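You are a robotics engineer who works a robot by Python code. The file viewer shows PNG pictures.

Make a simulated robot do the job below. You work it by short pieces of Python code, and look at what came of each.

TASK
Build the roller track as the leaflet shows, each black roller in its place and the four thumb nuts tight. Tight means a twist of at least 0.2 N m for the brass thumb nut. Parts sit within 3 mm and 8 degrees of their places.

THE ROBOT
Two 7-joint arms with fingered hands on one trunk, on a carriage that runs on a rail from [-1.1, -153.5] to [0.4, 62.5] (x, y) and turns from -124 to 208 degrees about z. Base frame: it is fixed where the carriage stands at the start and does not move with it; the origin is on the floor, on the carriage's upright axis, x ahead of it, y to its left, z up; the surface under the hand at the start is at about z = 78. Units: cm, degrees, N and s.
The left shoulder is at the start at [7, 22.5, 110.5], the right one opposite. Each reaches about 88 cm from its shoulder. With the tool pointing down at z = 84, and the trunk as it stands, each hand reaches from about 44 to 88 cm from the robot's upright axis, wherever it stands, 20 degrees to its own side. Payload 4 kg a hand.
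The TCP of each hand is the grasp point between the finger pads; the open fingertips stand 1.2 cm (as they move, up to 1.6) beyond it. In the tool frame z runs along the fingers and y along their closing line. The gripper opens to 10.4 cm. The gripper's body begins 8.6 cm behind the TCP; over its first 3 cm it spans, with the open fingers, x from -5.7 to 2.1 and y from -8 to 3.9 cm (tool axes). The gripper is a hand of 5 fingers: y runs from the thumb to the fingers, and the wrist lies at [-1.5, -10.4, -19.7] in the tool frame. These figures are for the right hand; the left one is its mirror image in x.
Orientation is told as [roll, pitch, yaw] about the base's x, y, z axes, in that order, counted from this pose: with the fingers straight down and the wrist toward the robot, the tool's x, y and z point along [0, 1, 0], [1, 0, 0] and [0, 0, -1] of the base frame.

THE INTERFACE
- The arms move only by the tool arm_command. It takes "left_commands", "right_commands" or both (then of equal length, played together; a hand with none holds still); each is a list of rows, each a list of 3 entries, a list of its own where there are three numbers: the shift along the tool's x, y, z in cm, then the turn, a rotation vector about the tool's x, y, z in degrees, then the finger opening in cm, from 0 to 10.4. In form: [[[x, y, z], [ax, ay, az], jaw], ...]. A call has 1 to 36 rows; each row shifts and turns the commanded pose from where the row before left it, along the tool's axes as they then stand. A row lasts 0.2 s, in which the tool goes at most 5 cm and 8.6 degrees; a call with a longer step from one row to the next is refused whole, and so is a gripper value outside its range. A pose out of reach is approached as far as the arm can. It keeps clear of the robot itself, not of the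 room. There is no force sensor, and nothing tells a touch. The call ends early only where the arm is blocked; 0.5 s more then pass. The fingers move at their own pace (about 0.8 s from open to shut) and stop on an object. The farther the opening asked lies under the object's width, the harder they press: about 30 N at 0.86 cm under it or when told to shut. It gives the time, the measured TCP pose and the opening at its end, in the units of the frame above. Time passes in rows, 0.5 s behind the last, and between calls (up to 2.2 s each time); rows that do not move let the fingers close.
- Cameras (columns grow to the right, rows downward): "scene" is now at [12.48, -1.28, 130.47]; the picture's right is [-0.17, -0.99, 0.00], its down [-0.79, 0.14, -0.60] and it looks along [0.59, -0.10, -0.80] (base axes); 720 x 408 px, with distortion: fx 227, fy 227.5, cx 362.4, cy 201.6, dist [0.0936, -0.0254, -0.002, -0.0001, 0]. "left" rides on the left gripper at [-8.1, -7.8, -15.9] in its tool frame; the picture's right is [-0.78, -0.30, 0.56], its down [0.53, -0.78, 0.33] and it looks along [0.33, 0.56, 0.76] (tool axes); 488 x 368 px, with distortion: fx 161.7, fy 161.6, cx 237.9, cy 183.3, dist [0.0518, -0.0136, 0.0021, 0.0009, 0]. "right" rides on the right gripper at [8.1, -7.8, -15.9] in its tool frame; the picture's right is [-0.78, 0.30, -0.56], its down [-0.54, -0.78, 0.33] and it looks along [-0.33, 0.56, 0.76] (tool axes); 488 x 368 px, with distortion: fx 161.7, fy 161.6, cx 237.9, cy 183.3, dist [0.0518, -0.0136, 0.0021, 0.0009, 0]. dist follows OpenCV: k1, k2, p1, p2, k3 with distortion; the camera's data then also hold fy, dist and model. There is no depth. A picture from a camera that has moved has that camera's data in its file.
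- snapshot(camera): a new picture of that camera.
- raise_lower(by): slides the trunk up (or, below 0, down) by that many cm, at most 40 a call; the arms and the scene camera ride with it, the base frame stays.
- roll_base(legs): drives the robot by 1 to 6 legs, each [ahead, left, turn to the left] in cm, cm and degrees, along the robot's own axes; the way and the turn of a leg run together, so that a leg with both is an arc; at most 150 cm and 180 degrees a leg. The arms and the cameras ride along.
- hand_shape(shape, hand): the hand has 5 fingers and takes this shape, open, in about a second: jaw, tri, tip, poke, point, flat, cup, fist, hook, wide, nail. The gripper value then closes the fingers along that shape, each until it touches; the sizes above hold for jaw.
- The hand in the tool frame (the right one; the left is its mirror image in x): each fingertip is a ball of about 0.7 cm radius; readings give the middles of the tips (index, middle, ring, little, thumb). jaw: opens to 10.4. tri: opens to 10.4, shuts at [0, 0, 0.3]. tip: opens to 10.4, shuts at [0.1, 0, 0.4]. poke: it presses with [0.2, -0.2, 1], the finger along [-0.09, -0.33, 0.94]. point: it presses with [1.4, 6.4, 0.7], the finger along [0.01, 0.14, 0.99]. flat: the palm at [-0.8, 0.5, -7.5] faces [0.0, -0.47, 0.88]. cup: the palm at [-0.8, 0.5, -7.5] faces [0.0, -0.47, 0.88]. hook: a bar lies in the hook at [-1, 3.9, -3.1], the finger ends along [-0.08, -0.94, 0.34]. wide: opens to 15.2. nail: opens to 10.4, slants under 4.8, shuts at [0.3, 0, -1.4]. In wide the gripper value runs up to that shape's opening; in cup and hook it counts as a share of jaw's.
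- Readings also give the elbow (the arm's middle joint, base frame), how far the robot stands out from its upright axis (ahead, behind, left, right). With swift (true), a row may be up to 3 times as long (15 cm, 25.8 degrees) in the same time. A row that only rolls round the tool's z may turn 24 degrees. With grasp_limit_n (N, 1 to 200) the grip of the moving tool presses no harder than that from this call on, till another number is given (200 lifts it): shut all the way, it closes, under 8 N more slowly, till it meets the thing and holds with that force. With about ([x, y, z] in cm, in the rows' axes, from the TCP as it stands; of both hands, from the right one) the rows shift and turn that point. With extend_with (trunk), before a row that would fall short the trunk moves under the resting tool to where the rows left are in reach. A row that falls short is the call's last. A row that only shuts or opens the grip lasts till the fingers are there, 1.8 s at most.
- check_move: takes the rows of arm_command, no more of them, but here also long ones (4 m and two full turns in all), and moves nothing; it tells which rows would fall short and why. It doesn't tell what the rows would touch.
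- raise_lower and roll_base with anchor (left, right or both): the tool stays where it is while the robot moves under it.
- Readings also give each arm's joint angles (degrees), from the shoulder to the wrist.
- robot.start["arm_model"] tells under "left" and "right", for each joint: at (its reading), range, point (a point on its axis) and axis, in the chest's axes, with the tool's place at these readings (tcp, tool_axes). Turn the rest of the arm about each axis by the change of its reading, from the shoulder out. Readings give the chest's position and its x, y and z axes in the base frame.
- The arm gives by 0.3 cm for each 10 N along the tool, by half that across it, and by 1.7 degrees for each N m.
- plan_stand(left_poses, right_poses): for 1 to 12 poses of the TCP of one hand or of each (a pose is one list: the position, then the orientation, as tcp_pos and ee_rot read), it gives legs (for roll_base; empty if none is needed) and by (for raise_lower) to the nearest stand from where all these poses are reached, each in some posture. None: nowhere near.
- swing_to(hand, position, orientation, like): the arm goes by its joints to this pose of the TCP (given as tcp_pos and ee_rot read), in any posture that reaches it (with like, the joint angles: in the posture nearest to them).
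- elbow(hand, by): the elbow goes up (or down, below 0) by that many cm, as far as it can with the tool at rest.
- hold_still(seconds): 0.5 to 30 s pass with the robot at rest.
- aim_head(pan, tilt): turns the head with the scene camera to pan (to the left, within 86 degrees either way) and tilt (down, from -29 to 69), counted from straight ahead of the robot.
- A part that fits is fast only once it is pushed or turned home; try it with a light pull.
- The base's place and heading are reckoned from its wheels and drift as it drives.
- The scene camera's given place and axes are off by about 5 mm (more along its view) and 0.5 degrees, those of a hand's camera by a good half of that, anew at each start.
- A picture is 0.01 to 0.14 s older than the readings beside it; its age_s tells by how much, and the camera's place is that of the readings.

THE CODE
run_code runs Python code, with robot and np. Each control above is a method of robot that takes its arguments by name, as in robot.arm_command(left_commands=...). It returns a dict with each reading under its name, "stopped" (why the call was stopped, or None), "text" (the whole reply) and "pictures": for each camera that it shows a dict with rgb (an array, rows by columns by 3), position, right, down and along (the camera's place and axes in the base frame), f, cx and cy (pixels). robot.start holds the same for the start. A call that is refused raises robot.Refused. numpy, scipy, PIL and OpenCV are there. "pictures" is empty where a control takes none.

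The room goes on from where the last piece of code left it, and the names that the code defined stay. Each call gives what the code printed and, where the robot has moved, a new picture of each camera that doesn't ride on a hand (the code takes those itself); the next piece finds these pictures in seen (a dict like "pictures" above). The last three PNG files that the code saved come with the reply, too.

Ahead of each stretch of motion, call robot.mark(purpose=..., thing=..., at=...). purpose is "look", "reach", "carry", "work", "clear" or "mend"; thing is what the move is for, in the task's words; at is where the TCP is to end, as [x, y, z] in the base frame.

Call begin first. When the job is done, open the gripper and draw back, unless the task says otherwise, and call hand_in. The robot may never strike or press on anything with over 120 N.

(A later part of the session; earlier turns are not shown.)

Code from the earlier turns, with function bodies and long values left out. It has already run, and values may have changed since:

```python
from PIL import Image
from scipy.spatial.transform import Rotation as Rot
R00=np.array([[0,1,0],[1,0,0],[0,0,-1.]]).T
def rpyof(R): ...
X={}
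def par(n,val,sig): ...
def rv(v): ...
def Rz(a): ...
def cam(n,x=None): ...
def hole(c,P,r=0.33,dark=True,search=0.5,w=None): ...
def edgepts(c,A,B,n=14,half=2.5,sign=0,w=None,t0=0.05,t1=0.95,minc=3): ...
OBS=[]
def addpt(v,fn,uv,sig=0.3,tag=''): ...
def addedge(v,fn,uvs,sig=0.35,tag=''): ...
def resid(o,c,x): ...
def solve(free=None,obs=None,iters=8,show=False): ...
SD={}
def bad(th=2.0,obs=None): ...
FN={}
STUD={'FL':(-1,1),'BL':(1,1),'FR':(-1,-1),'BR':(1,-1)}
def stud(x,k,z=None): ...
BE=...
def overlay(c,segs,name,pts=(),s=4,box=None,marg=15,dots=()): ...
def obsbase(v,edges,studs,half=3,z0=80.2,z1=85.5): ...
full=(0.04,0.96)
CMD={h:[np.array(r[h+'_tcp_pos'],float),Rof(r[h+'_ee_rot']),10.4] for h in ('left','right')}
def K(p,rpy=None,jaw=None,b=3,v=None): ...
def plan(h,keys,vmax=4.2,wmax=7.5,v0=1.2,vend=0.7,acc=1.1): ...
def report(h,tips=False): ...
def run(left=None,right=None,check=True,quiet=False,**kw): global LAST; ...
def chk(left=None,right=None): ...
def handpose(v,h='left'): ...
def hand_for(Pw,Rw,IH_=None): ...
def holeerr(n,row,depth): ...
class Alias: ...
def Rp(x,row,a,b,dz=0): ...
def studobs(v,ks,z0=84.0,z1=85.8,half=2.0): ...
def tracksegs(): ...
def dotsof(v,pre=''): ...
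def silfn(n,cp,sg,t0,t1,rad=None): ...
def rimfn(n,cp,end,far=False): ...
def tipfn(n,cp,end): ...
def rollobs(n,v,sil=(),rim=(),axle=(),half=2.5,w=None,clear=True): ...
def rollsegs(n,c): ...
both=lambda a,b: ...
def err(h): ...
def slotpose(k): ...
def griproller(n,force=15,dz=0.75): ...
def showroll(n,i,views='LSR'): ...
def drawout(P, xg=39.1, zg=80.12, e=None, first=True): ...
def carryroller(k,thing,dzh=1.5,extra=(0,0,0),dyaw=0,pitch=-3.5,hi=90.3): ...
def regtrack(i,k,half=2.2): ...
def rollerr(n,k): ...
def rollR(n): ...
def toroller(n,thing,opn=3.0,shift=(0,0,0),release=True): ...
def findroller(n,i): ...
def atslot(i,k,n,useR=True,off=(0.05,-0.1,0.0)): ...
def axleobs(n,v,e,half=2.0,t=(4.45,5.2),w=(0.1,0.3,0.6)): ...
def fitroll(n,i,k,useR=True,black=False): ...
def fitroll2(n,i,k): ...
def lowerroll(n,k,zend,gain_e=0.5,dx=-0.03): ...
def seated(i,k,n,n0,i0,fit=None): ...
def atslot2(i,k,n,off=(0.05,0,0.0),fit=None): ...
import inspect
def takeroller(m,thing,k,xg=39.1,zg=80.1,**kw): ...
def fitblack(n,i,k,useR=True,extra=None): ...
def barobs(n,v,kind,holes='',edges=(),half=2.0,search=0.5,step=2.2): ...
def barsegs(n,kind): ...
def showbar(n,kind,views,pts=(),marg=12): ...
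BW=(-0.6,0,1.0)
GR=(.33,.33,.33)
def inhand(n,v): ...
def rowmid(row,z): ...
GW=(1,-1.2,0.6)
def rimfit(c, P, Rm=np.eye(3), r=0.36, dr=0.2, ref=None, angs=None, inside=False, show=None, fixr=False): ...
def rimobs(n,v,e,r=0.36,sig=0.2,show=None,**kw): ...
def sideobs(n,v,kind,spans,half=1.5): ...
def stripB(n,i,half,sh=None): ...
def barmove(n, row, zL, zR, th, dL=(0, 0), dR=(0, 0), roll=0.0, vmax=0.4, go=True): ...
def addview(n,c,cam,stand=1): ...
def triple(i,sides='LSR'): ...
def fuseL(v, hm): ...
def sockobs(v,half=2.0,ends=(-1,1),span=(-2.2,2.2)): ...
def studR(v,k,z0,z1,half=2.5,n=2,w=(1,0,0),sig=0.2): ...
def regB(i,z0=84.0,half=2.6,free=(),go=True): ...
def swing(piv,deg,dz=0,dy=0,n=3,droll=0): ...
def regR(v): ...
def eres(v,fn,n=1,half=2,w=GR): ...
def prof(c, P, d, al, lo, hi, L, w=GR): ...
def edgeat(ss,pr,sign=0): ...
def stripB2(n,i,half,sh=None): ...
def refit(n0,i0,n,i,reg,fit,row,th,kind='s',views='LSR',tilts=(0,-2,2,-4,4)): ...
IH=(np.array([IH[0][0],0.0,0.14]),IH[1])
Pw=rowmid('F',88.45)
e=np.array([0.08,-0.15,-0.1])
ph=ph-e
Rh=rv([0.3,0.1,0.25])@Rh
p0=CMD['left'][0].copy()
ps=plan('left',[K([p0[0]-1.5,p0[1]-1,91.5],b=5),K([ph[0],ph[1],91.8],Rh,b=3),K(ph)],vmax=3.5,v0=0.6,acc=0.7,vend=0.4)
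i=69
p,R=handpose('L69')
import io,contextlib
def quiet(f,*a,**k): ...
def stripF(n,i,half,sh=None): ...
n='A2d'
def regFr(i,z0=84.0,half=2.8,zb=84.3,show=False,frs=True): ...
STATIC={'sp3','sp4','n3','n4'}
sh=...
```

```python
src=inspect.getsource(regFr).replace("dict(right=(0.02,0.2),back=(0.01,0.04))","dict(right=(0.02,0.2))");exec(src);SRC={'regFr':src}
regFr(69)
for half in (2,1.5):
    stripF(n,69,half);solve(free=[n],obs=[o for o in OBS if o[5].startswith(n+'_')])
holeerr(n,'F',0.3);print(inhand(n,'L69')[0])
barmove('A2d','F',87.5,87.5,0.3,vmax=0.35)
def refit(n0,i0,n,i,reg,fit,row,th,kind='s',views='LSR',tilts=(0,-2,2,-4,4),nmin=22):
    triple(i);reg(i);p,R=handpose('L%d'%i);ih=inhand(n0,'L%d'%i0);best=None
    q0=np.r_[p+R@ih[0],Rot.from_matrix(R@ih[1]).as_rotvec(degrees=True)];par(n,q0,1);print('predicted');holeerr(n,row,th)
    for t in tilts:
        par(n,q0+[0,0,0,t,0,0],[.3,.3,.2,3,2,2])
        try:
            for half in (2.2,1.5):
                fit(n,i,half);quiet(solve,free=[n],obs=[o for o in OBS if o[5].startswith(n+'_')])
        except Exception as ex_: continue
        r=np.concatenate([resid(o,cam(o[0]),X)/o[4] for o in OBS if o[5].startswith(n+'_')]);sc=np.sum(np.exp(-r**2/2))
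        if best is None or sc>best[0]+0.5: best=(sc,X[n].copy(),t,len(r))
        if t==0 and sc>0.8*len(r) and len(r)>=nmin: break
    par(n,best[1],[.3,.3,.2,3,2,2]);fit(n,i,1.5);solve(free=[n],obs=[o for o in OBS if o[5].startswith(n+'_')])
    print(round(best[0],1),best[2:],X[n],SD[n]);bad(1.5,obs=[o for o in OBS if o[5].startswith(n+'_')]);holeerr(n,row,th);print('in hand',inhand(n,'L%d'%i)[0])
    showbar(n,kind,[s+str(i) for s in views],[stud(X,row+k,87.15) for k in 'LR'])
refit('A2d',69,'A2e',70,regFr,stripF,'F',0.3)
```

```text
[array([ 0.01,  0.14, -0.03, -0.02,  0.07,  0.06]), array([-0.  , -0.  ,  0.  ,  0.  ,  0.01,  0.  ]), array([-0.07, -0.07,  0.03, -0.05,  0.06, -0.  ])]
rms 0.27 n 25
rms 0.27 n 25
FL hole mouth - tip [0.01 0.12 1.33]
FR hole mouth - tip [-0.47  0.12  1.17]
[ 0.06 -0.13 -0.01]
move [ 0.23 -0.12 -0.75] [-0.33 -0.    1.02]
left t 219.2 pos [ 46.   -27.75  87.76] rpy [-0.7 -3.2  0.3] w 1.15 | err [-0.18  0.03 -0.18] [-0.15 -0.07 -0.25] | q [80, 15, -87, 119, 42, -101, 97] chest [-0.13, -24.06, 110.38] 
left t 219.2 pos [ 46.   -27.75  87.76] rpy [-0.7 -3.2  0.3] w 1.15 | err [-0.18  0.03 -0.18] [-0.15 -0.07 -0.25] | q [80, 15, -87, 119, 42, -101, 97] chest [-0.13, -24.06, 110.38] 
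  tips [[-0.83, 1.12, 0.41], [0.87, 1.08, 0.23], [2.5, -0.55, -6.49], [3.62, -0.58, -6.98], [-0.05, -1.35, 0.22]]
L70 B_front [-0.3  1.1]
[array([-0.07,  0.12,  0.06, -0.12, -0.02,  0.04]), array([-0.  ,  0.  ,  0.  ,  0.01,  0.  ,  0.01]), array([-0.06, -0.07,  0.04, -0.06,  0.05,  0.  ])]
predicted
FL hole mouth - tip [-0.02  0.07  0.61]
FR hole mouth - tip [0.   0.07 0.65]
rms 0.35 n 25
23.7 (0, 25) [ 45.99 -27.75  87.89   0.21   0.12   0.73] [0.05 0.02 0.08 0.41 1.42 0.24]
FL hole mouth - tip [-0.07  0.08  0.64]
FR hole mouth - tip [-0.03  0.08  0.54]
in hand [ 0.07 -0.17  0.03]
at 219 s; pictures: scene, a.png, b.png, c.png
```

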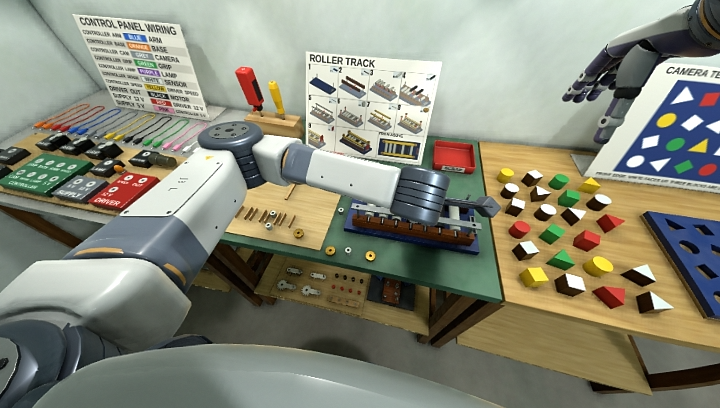

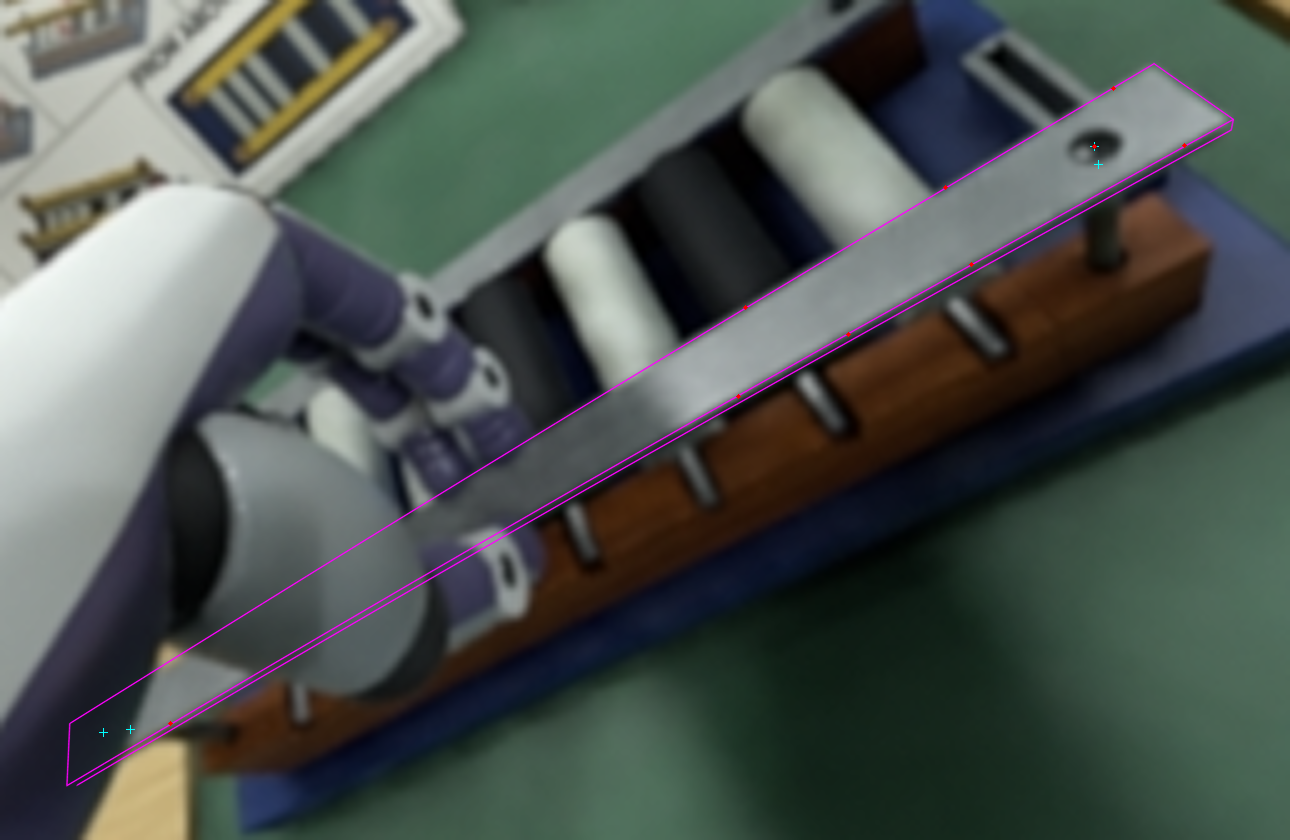

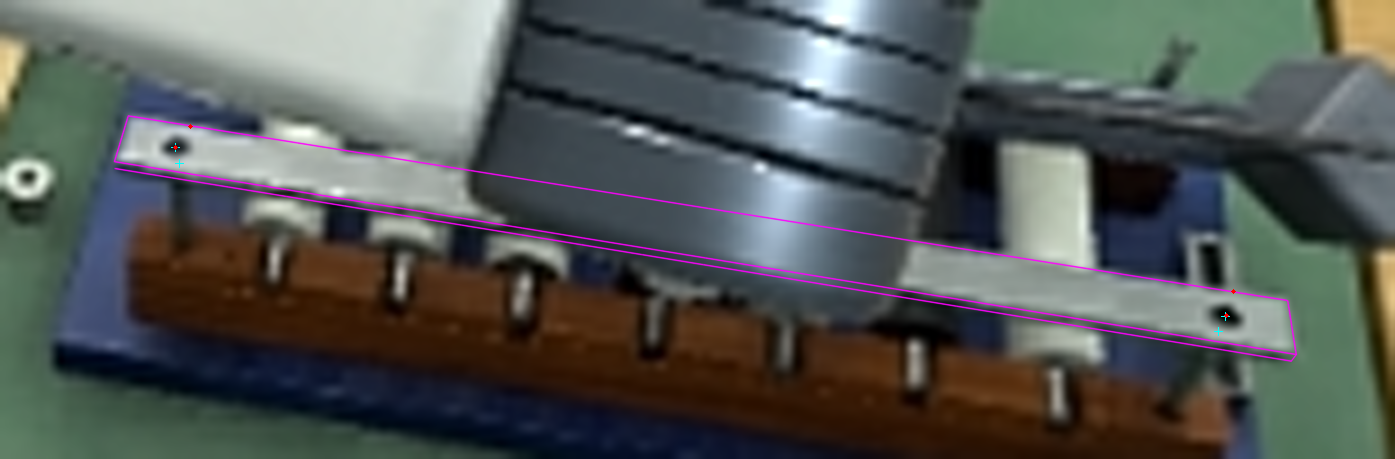

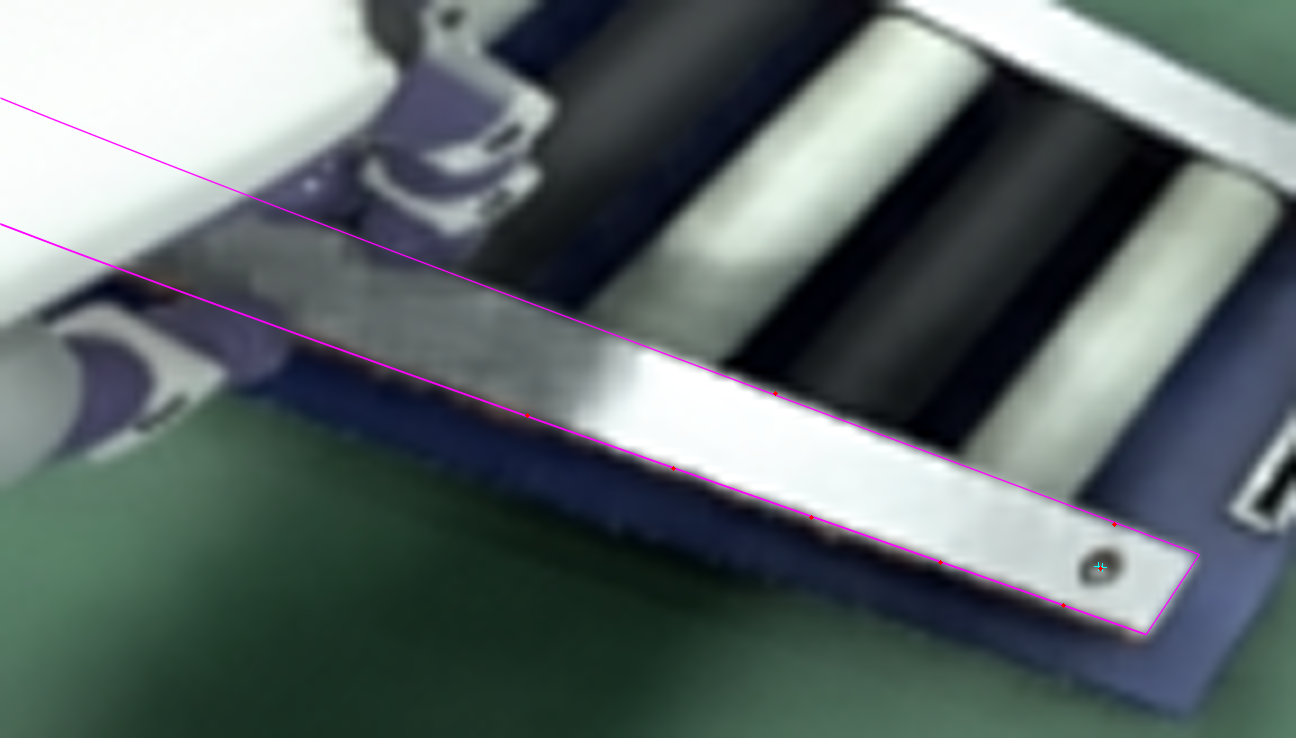

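```python
pc,Rc=barmove('A2e','F',87.4,87.4,0.3,dL=(-0.01,0.005),dR=(-0.01,0.005),go=False)
run([(pc,Rc,0),(pc+[0,0,-0.15],Rc,0),(pc+[0,0,-0.35],Rc,0),(pc+[0,0,-0.55],Rc,0),(pc+[0,0,-0.7],Rc,0)],quiet=True);report('left',True)
refit('A2e',70,'A2f',71,regFr,stripF,'F',0.3,views='LS')
```

```text
move [ 0.04 -0.07 -0.19] [-0.21 -0.   -0.09]
left t 220.5 pos [ 46.28 -27.94  87.34] rpy [-1.3 -3.4  0.4] w 1.16 | err [ 0.06 -0.08  0.29] [-0.54 -0.27 -0.1 ] | q [79, 16, -88, 118, 40, -100, 98] chest [-0.18, -24.06, 110.39] 
  tips [[-0.73, 1.17, 0.45], [0.87, 1.08, 0.23], [2.5, -0.55, -6.49], [3.62, -0.58, -6.98], [-0.05, -1.35, 0.22]]
[array([ 0.07,  0.1 ,  0.07, -0.1 ,  0.01,  0.07]), array([-0.01,  0.  ,  0.01,  0.01,  0.01, -0.  ]), array([-0.01,  0.07,  0.02,  0.06,  0.01,  0.02])]
predicted
FL hole mouth - tip [ 0.02 -0.03 -0.04]
FR hole mouth - tip [ 0.11 -0.02  0.13]
rms 0.31 n 25
23.9 (0, 25) [ 46.17 -27.88  87.34  -1.75   0.93   1.24] [0.05 0.02 0.08 0.41 1.38 0.25]
FL hole mouth - tip [-0.01 -0.07 -0.37]
FR hole mouth - tip [ 0.27 -0.06  0.45]
in hand [ 0.04 -0.1   0.04]
at 220 s; pictures: scene, a.png, b.png
```

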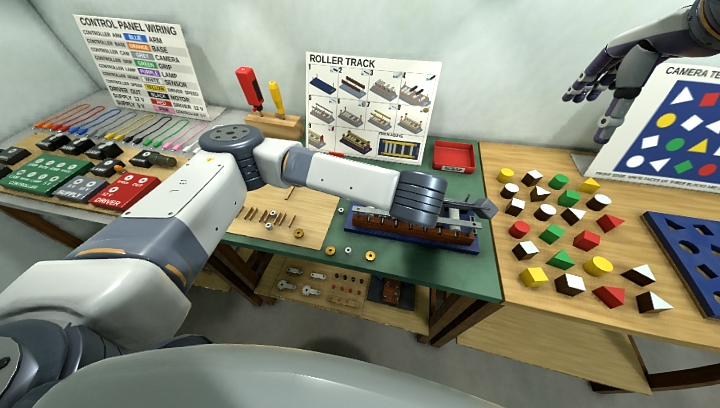

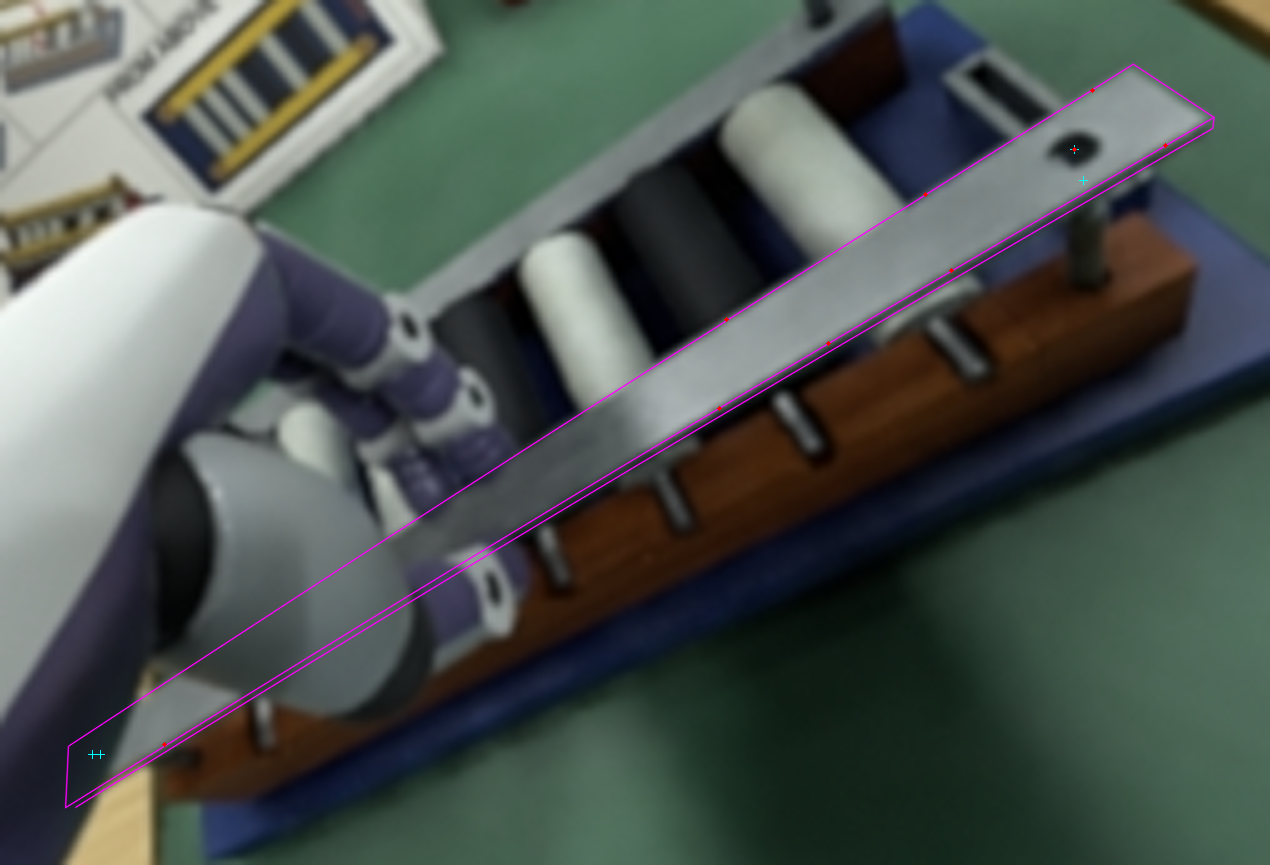

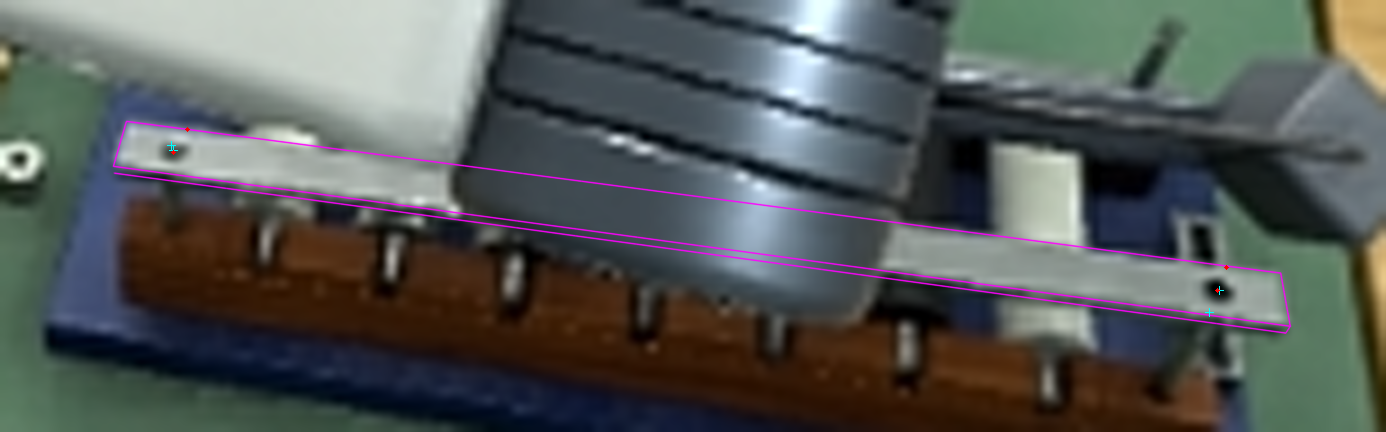

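```python
pc,Rc=barmove('A2f','F',86.6,87.25,0.3,dL=(-0.01,0.0),dR=(0.0,0.0),vmax=0.2)
refit('A2f',71,'A2g',72,regFr,stripF,'F',0.3,views='LR')
```

```text
move [-0.14  0.06 -0.12] [ 0.36 -0.01 -0.59]
left t 220.8 pos [ 46.26 -27.93  87.32] rpy [-0.9 -3.5 -0.1] w 1.18 | err [ 0.18 -0.13  0.39] [-0.5  -0.35  0.02] | q [79, 15, -88, 118, 40, -100, 97] chest [-0.18, -24.06, 110.38] 
left t 220.8 pos [ 46.26 -27.93  87.32] rpy [-0.9 -3.5 -0.1] w 1.18 | err [ 0.18 -0.13  0.39] [-0.5  -0.35  0.02] | q [79, 15, -88, 118, 40, -100, 97] chest [-0.18, -24.06, 110.38] 
  tips [[-0.73, 1.17, 0.45], [0.87, 1.08, 0.23], [2.5, -0.55, -6.49], [3.62, -0.58, -6.98], [-0.05, -1.35, 0.22]]
[array([-0.08,  0.16, -0.  , -0.06,  0.06,  0.1 ]), array([-0.01,  0.  ,  0.01,  0.01,  0.01,  0.  ]), array([-0.02,  0.07,  0.02,  0.05,  0.01,  0.01])]
predicted
FL hole mouth - tip [ 0.08 -0.05 -0.29]
FR hole mouth - tip [ 0.16 -0.04  0.32]
rms 0.29 n 25
24.0 (0, 25) [ 46.17 -27.89  87.33  -1.74   1.12   1.21] [0.05 0.02 0.08 0.41 1.37 0.25]
FL hole mouth - tip [-0.01 -0.08 -0.38]
FR hole mouth - tip [ 0.26 -0.06  0.44]
in hand [ 0.01 -0.09  0.03]
at 221 s; pictures: scene, a.png, b.png
```

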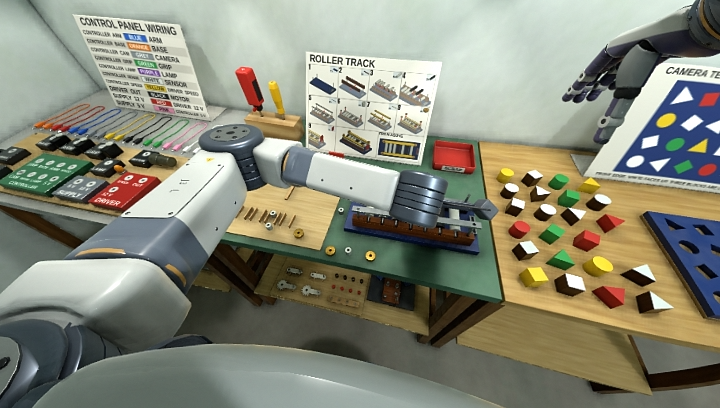

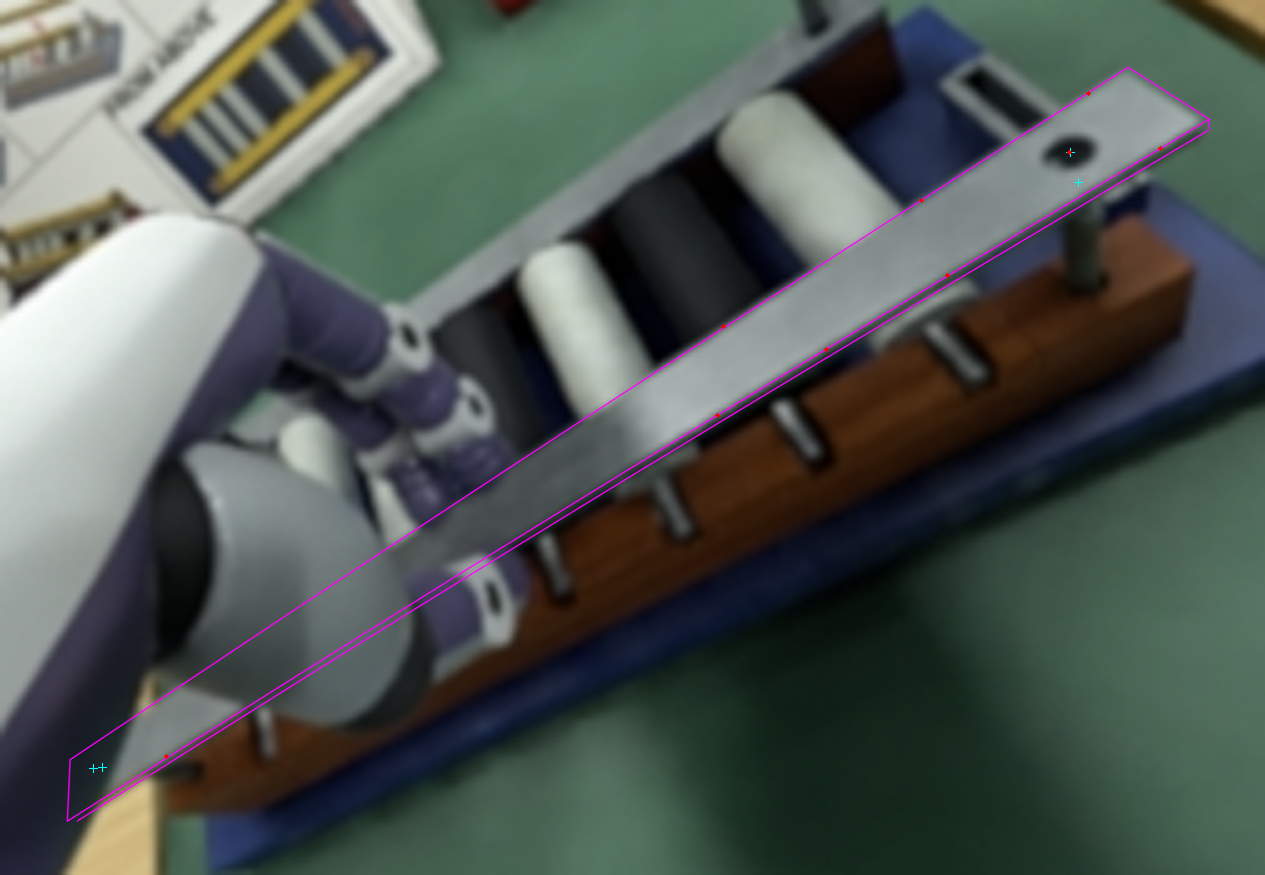

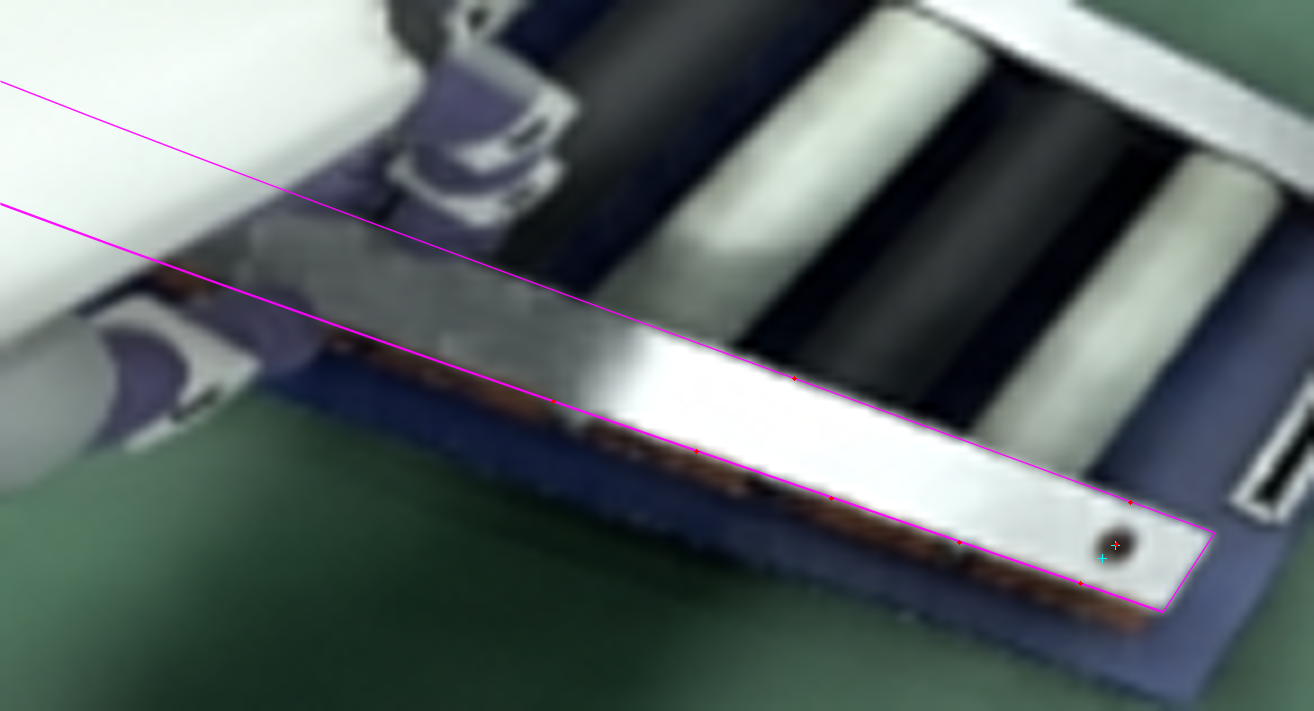

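```python
p0,R_=CMD['left'][0].copy(),CMD['left'][1]
run([(p0+[0,0,0.25],R_,0),(p0+[0,0,0.5],R_,0)],quiet=True);report('left',True)
refit('A2g',72,'A2h',73,regFr,stripF,'F',0.3,views='LR');print(handpose('L73')[0]-CMD['left'][0])
```

```text
left t 221.5 pos [ 46.14 -27.92  87.44] rpy [-0.8 -3.2 -0.2] w 1.23 | err [ 0.06 -0.12  0.01] [-0.4  -0.05 -0.07] | q [79, 16, -88, 119, 41, -101, 97] chest [-0.14, -24.07, 110.36] 
  tips [[-0.73, 1.17, 0.45], [0.99, 1.09, 0.32], [2.5, -0.55, -6.49], [3.62, -0.58, -6.98], [-0.05, -1.35, 0.22]]
L73 B_FL [ 0.1 -0.6]
[array([ 0.03,  0.15,  0.07, -0.03,  0.04,  0.08]), array([-0.  , -0.  ,  0.01,  0.  ,  0.  , -0.  ]), array([-0.02,  0.07,  0.03,  0.06,  0.02,  0.02])]
predicted
FL hole mouth - tip [-0.1  -0.02 -0.3 ]
FR hole mouth - tip [ 0.12 -0.01  0.45]
rms 0.25 n 25
24.0 (0, 25) [ 46.04 -27.82  87.35  -1.79   0.16   1.  ] [0.05 0.02 0.08 0.41 1.4  0.24]
FL hole mouth - tip [-0.08 -0.02 -0.37]
FR hole mouth - tip [0.09 0.   0.47]
in hand [ 0.02 -0.11  0.06]
[ 0.06 -0.04 -0.03]
at 222 s; pictures: scene, a.png, b.png
```

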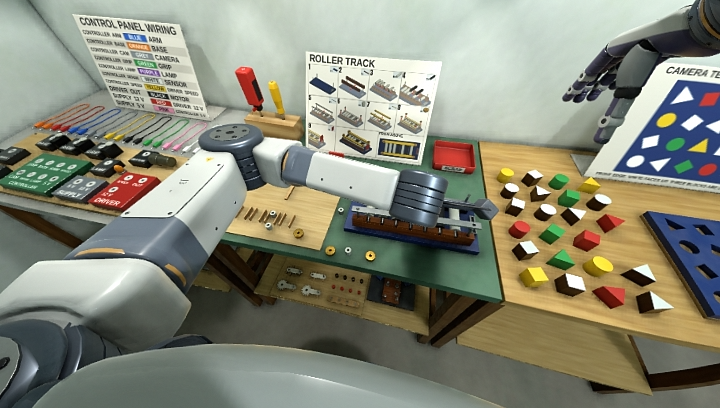

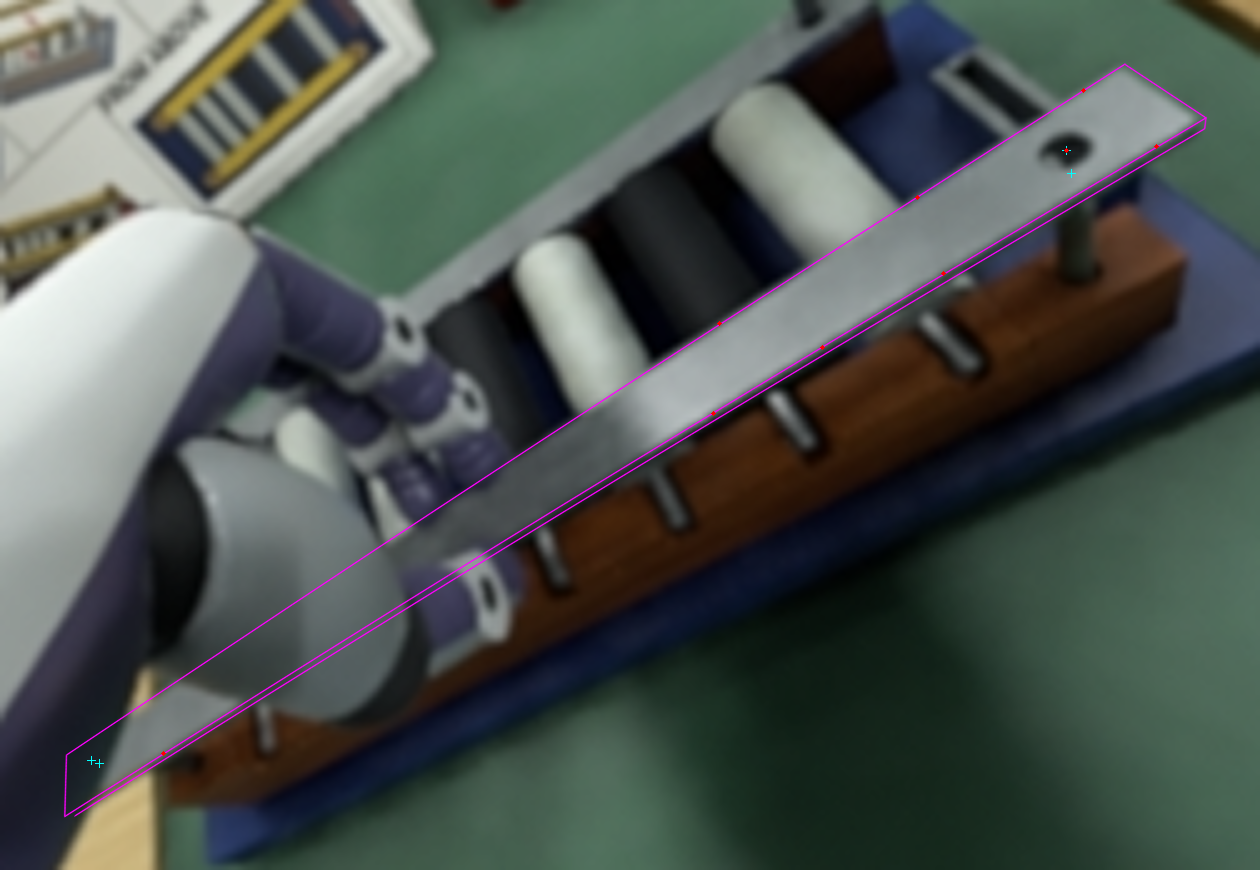

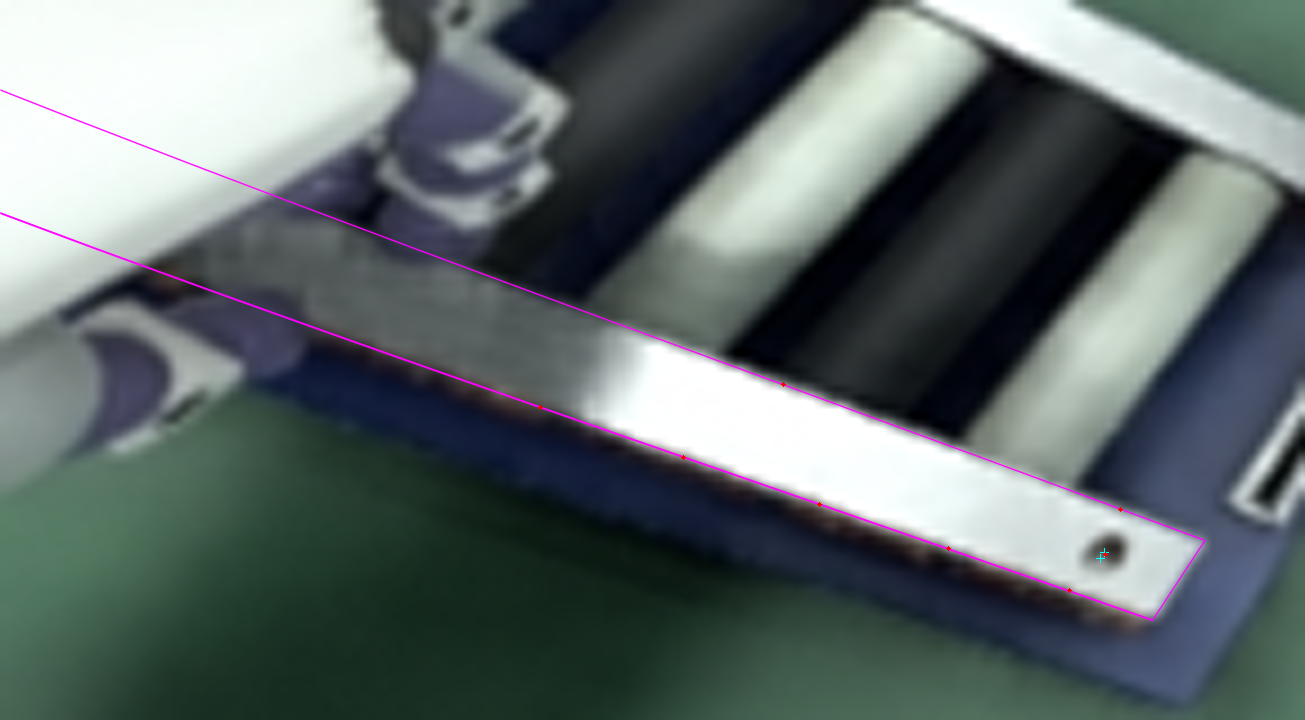

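```python
p0,R_=CMD['left'][0].copy(),CMD['left'][1]
R1=rv([0.3,0,-0.2])@R_;R2=rv([0.8,0,-0.2])@R_
run([(p0+[-0.05,0,0.0],R1,0),(p0+[-0.05,0,-0.1],R2,0),(p0+[-0.05,0,-0.25],R2,0),(p0+[-0.05,0,-0.4],R2,0)],quiet=True);report('left',True)
refit('A2h',73,'A2i',74,regFr,stripF,'F',0.3,views='LR');print(handpose('L74')[0]-CMD['left'][0])
```

```text
left t 222.8 pos [ 46.14 -27.92  86.99] rpy [-0.1 -3.2 -0.5] w 1.27 | err [ 0.11 -0.12 -0.04] [-0.5  -0.05 -0.13] | q [79, 15, -88, 118, 40, -101, 96] chest [-0.11, -24.08, 110.37] 
  tips [[-0.77, 1.15, 0.33], [0.99, 1.09, 0.32], [2.5, -0.55, -6.49], [3.62, -0.58, -6.98], [-0.05, -1.35, 0.22]]
L74 B_FL [ 0.1 -0.8]
[array([ 0.02,  0.13, -0.02, -0.03,  0.04,  0.02]), array([-0.02,  0.  ,  0.01,  0.02,  0.01, -0.01]), array([-0.03, -0.02,  0.03, -0.02,  0.02, -0.  ])]
predicted
FL hole mouth - tip [ 0.03 -0.01 -0.58]
FR hole mouth - tip [ 0.05 -0.   -0.07]
rms 0.74 n 25
21.7 (0, 25) [ 45.98 -27.82  87.06  -0.39  -0.38   0.84] [0.05 0.02 0.08 0.42 1.42 0.24]
S74 A2i_hR [ 0.8 -0.5]
S74 A2i_e10 [-0.7]
FL hole mouth - tip [-0.1   0.01 -0.33]
FR hole mouth - tip [-0.01  0.01 -0.15]
in hand [ 0.03 -0.2  -0.04]
[ 0.15 -0.04 -0.  ]
at 223 s; pictures: scene, a.png, b.png
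```

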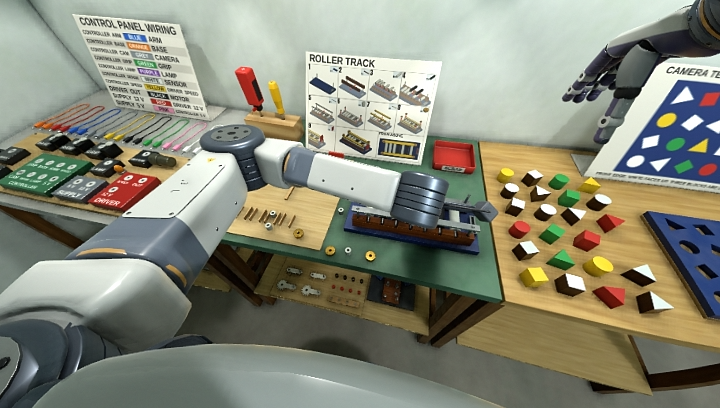

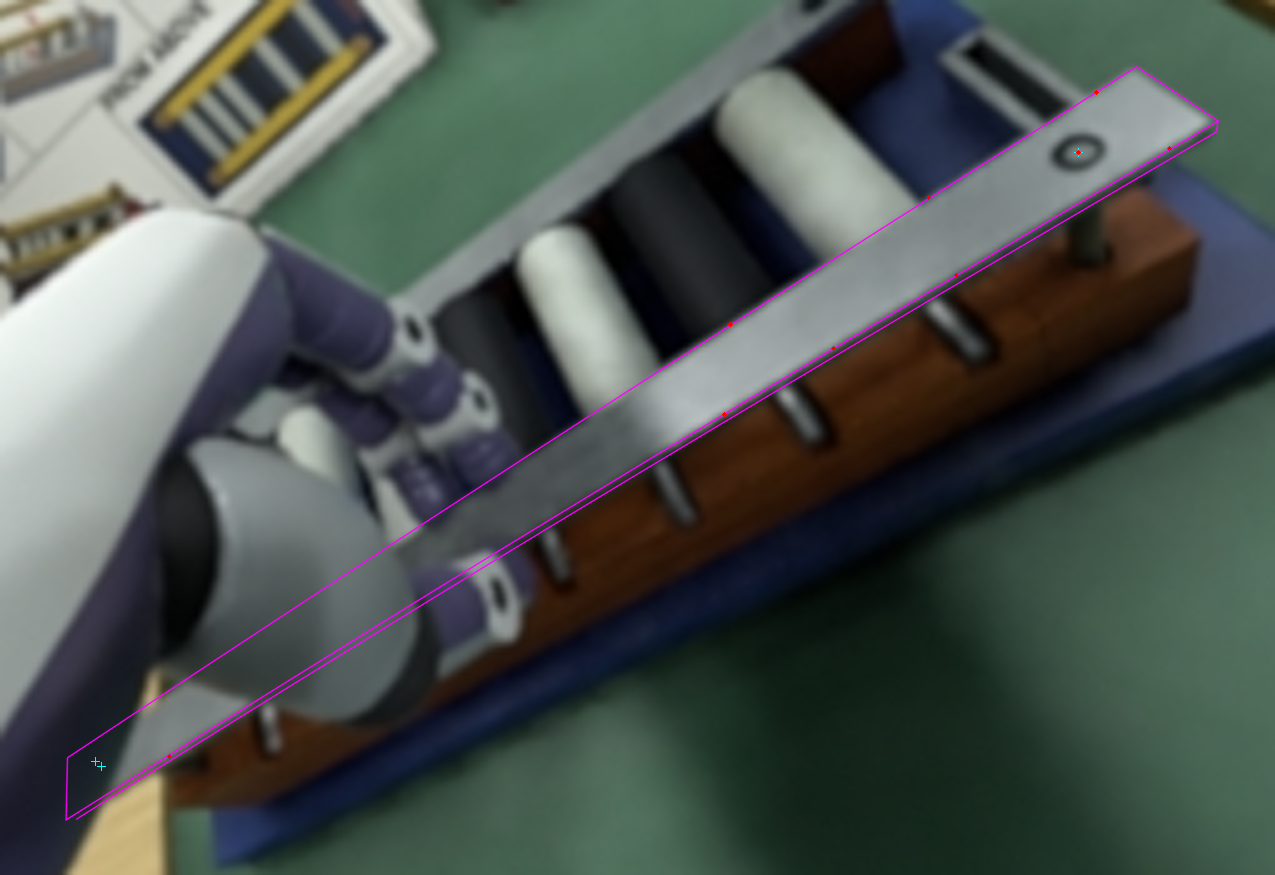

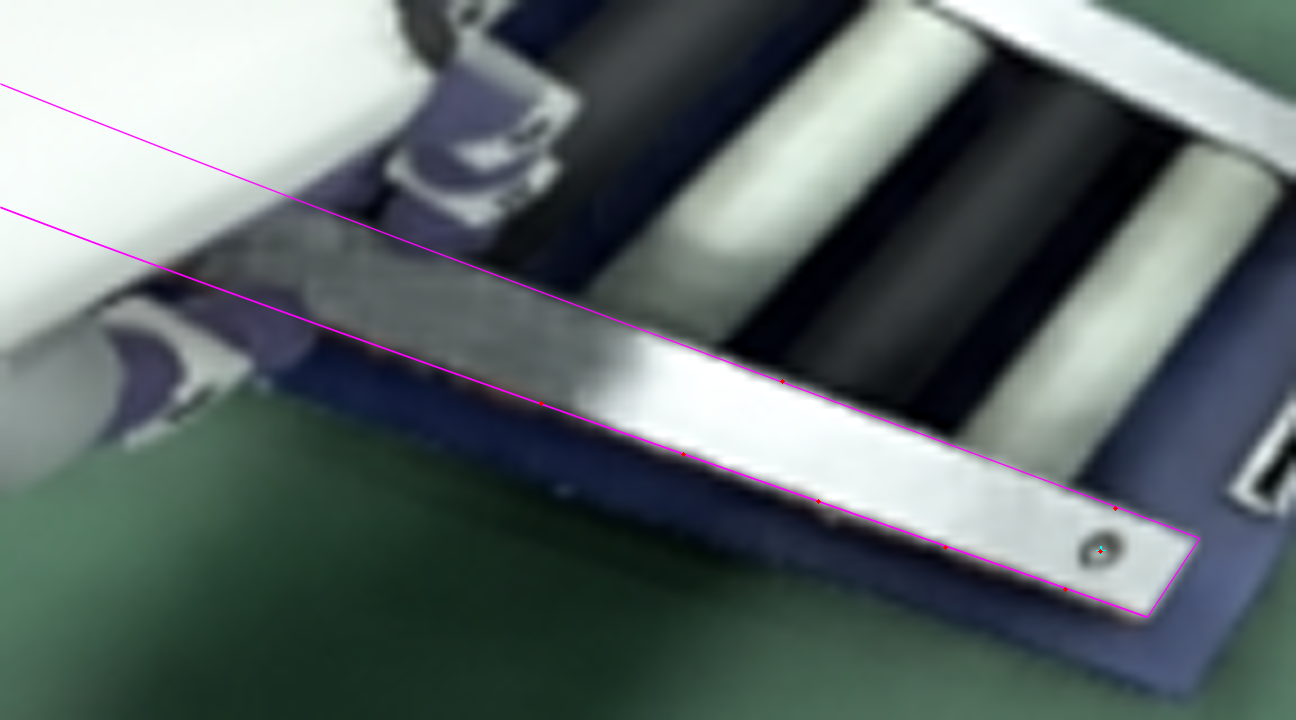

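```python
p0,R_=CMD['left'][0].copy(),CMD['left'][1]
R1=rv([-0.2,0,-0.15])@R_
run([(p0+[0.04,0,0.05],R1,0),(p0+[0.04,0,-0.1],R1,0),(p0+[0.04,0,-0.3],R1,0),(p0+[0.04,0,-0.55],R1,0)],quiet=True);report('left',True)
refit('A2i',74,'A2j',75,regFr,stripF,'F',0.3,views='LS');print(handpose('L75')[0]-CMD['left'][0])
```

```text
left t 224.0 pos [ 45.99 -27.81  86.48] rpy [-0.1 -3.2 -0.5] w 1.27 | err [-0.08 -0.01 -0.  ] [-0.3  -0.05  0.02] | q [79, 15, -89, 118, 40, -100, 97] chest [-0.13, -24.08, 110.38] 
  tips [[-0.77, 1.15, 0.33], [0.99, 1.09, 0.32], [2.5, -0.55, -6.49], [3.62, -0.58, -6.98], [-0.05, -1.35, 0.22]]
L75 B_FL [-0.2 -0.9]
L75 B_FR [1.7]
[array([-0.06,  0.03, -0.05, -0.09,  0.08, -0.01]), array([ 0.  ,  0.01, -0.  ,  0.01, -0.  ,  0.03]), array([-0.02, -0.02,  0.03, -0.02,  0.02, -0.  ])]
predicted
FL hole mouth - tip [-0.15  0.03 -0.94]
FR hole mouth - tip [-0.07  0.03 -0.72]
rms 0.6 n 25
21.6 (0, 25) [ 45.89 -27.77  86.53   1.25  -0.49   0.76] [0.05 0.02 0.08 0.44 1.43 0.26]
FL hole mouth - tip [-0.18  0.05 -0.47]
FR hole mouth - tip [-0.12  0.06 -1.06]
in hand [ 0.04 -0.23 -0.11]
[ 0.05 -0.02 -0.04]
at 224 s; pictures: scene, a.png, b.png
```

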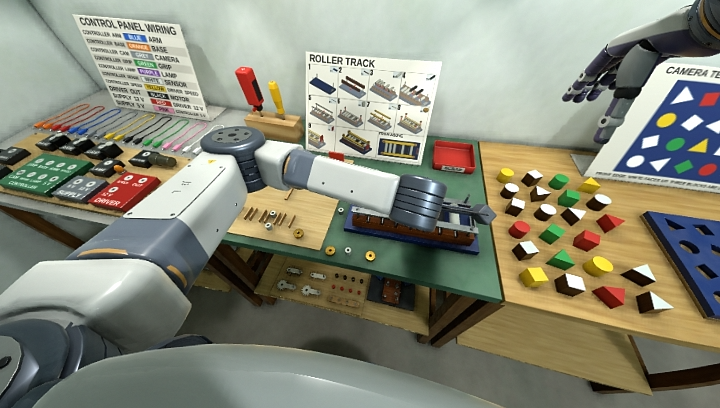

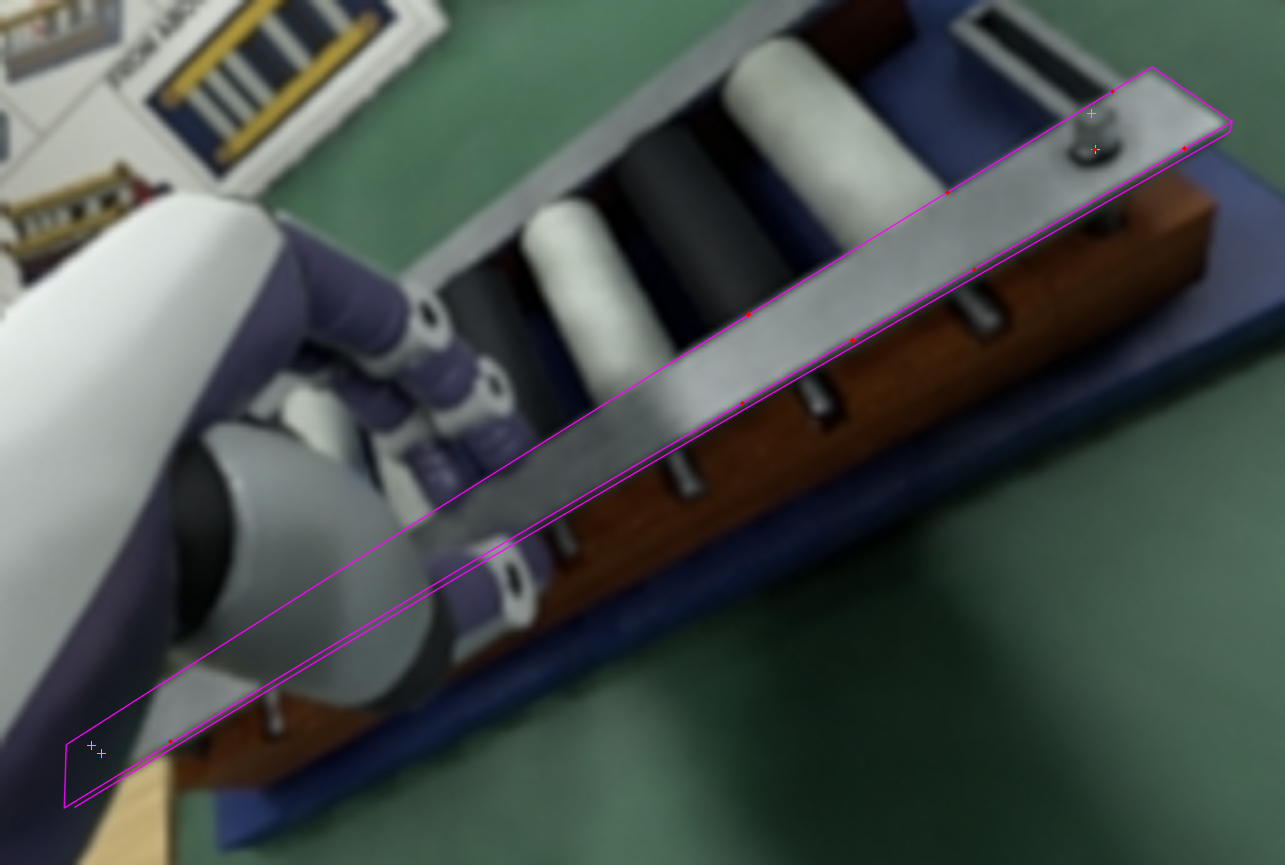

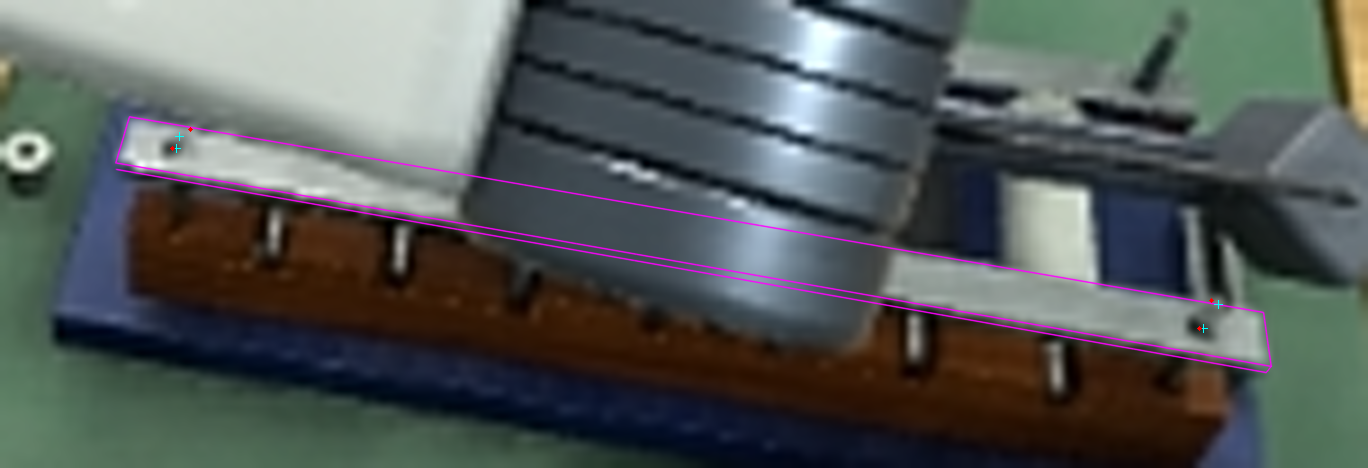

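```python
p0,R_=CMD['left'][0].copy(),CMD['left'][1]
R1=rv([-0.3,0,-0.3])@R_;R2=rv([-0.8,0,-0.3])@R_
run([(p0+[0.05,-0.02,0.2],R1,0),(p0+[0.11,-0.04,0.2],R2,0),(p0+[0.11,-0.04,0.05],R2,0),(p0+[0.11,-0.04,-0.15],R2,0)],quiet=True);report('left',True)
refit('A2j',75,'A2k',76,lambda i:regFr(i,frs=False),stripF,'F',0.3,views='LS');print(handpose('L76')[0]-CMD['left'][0])
```

```text
left t 225.0 pos [ 46.23 -27.93  86.3 ] rpy [-0.5 -3.2 -0.9] w 1.22 | err [ 0.05 -0.09 -0.03] [ 0.1  -0.05 -0.11] | q [78, 16, -89, 118, 39, -100, 96] chest [-0.15, -24.07, 110.38] 
  tips [[-0.77, 1.15, 0.33], [0.99, 1.09, 0.32], [2.5, -0.55, -6.49], [3.62, -0.58, -6.98], [0.03, -1.43, 0.26]]
[array([-0.02, -0.09,  0.09, -0.08,  0.04,  0.04]), array([-0.  ,  0.  ,  0.  ,  0.01,  0.  ,  0.02]), array([-0.02, -0.02,  0.03, -0.02,  0.02,  0.  ])]
predicted
FL hole mouth - tip [-0.06 -0.02 -0.69]
FR hole mouth - tip [-0.18 -0.02 -1.09]
rms 0.5 n 25
23.1 (0, 25) [ 45.97 -27.84  86.34  -0.13  -1.72   0.71] [0.05 0.02 0.08 0.43 1.45 0.24]
FL hole mouth - tip [-0.07 -0.02 -1.  ]
FR hole mouth - tip [-0.04 -0.02 -0.93]
in hand [ 0.05 -0.17 -0.03]
[-0.03 -0.05 -0.02]
at 225 s; pictures: scene, a.png, b.png
```

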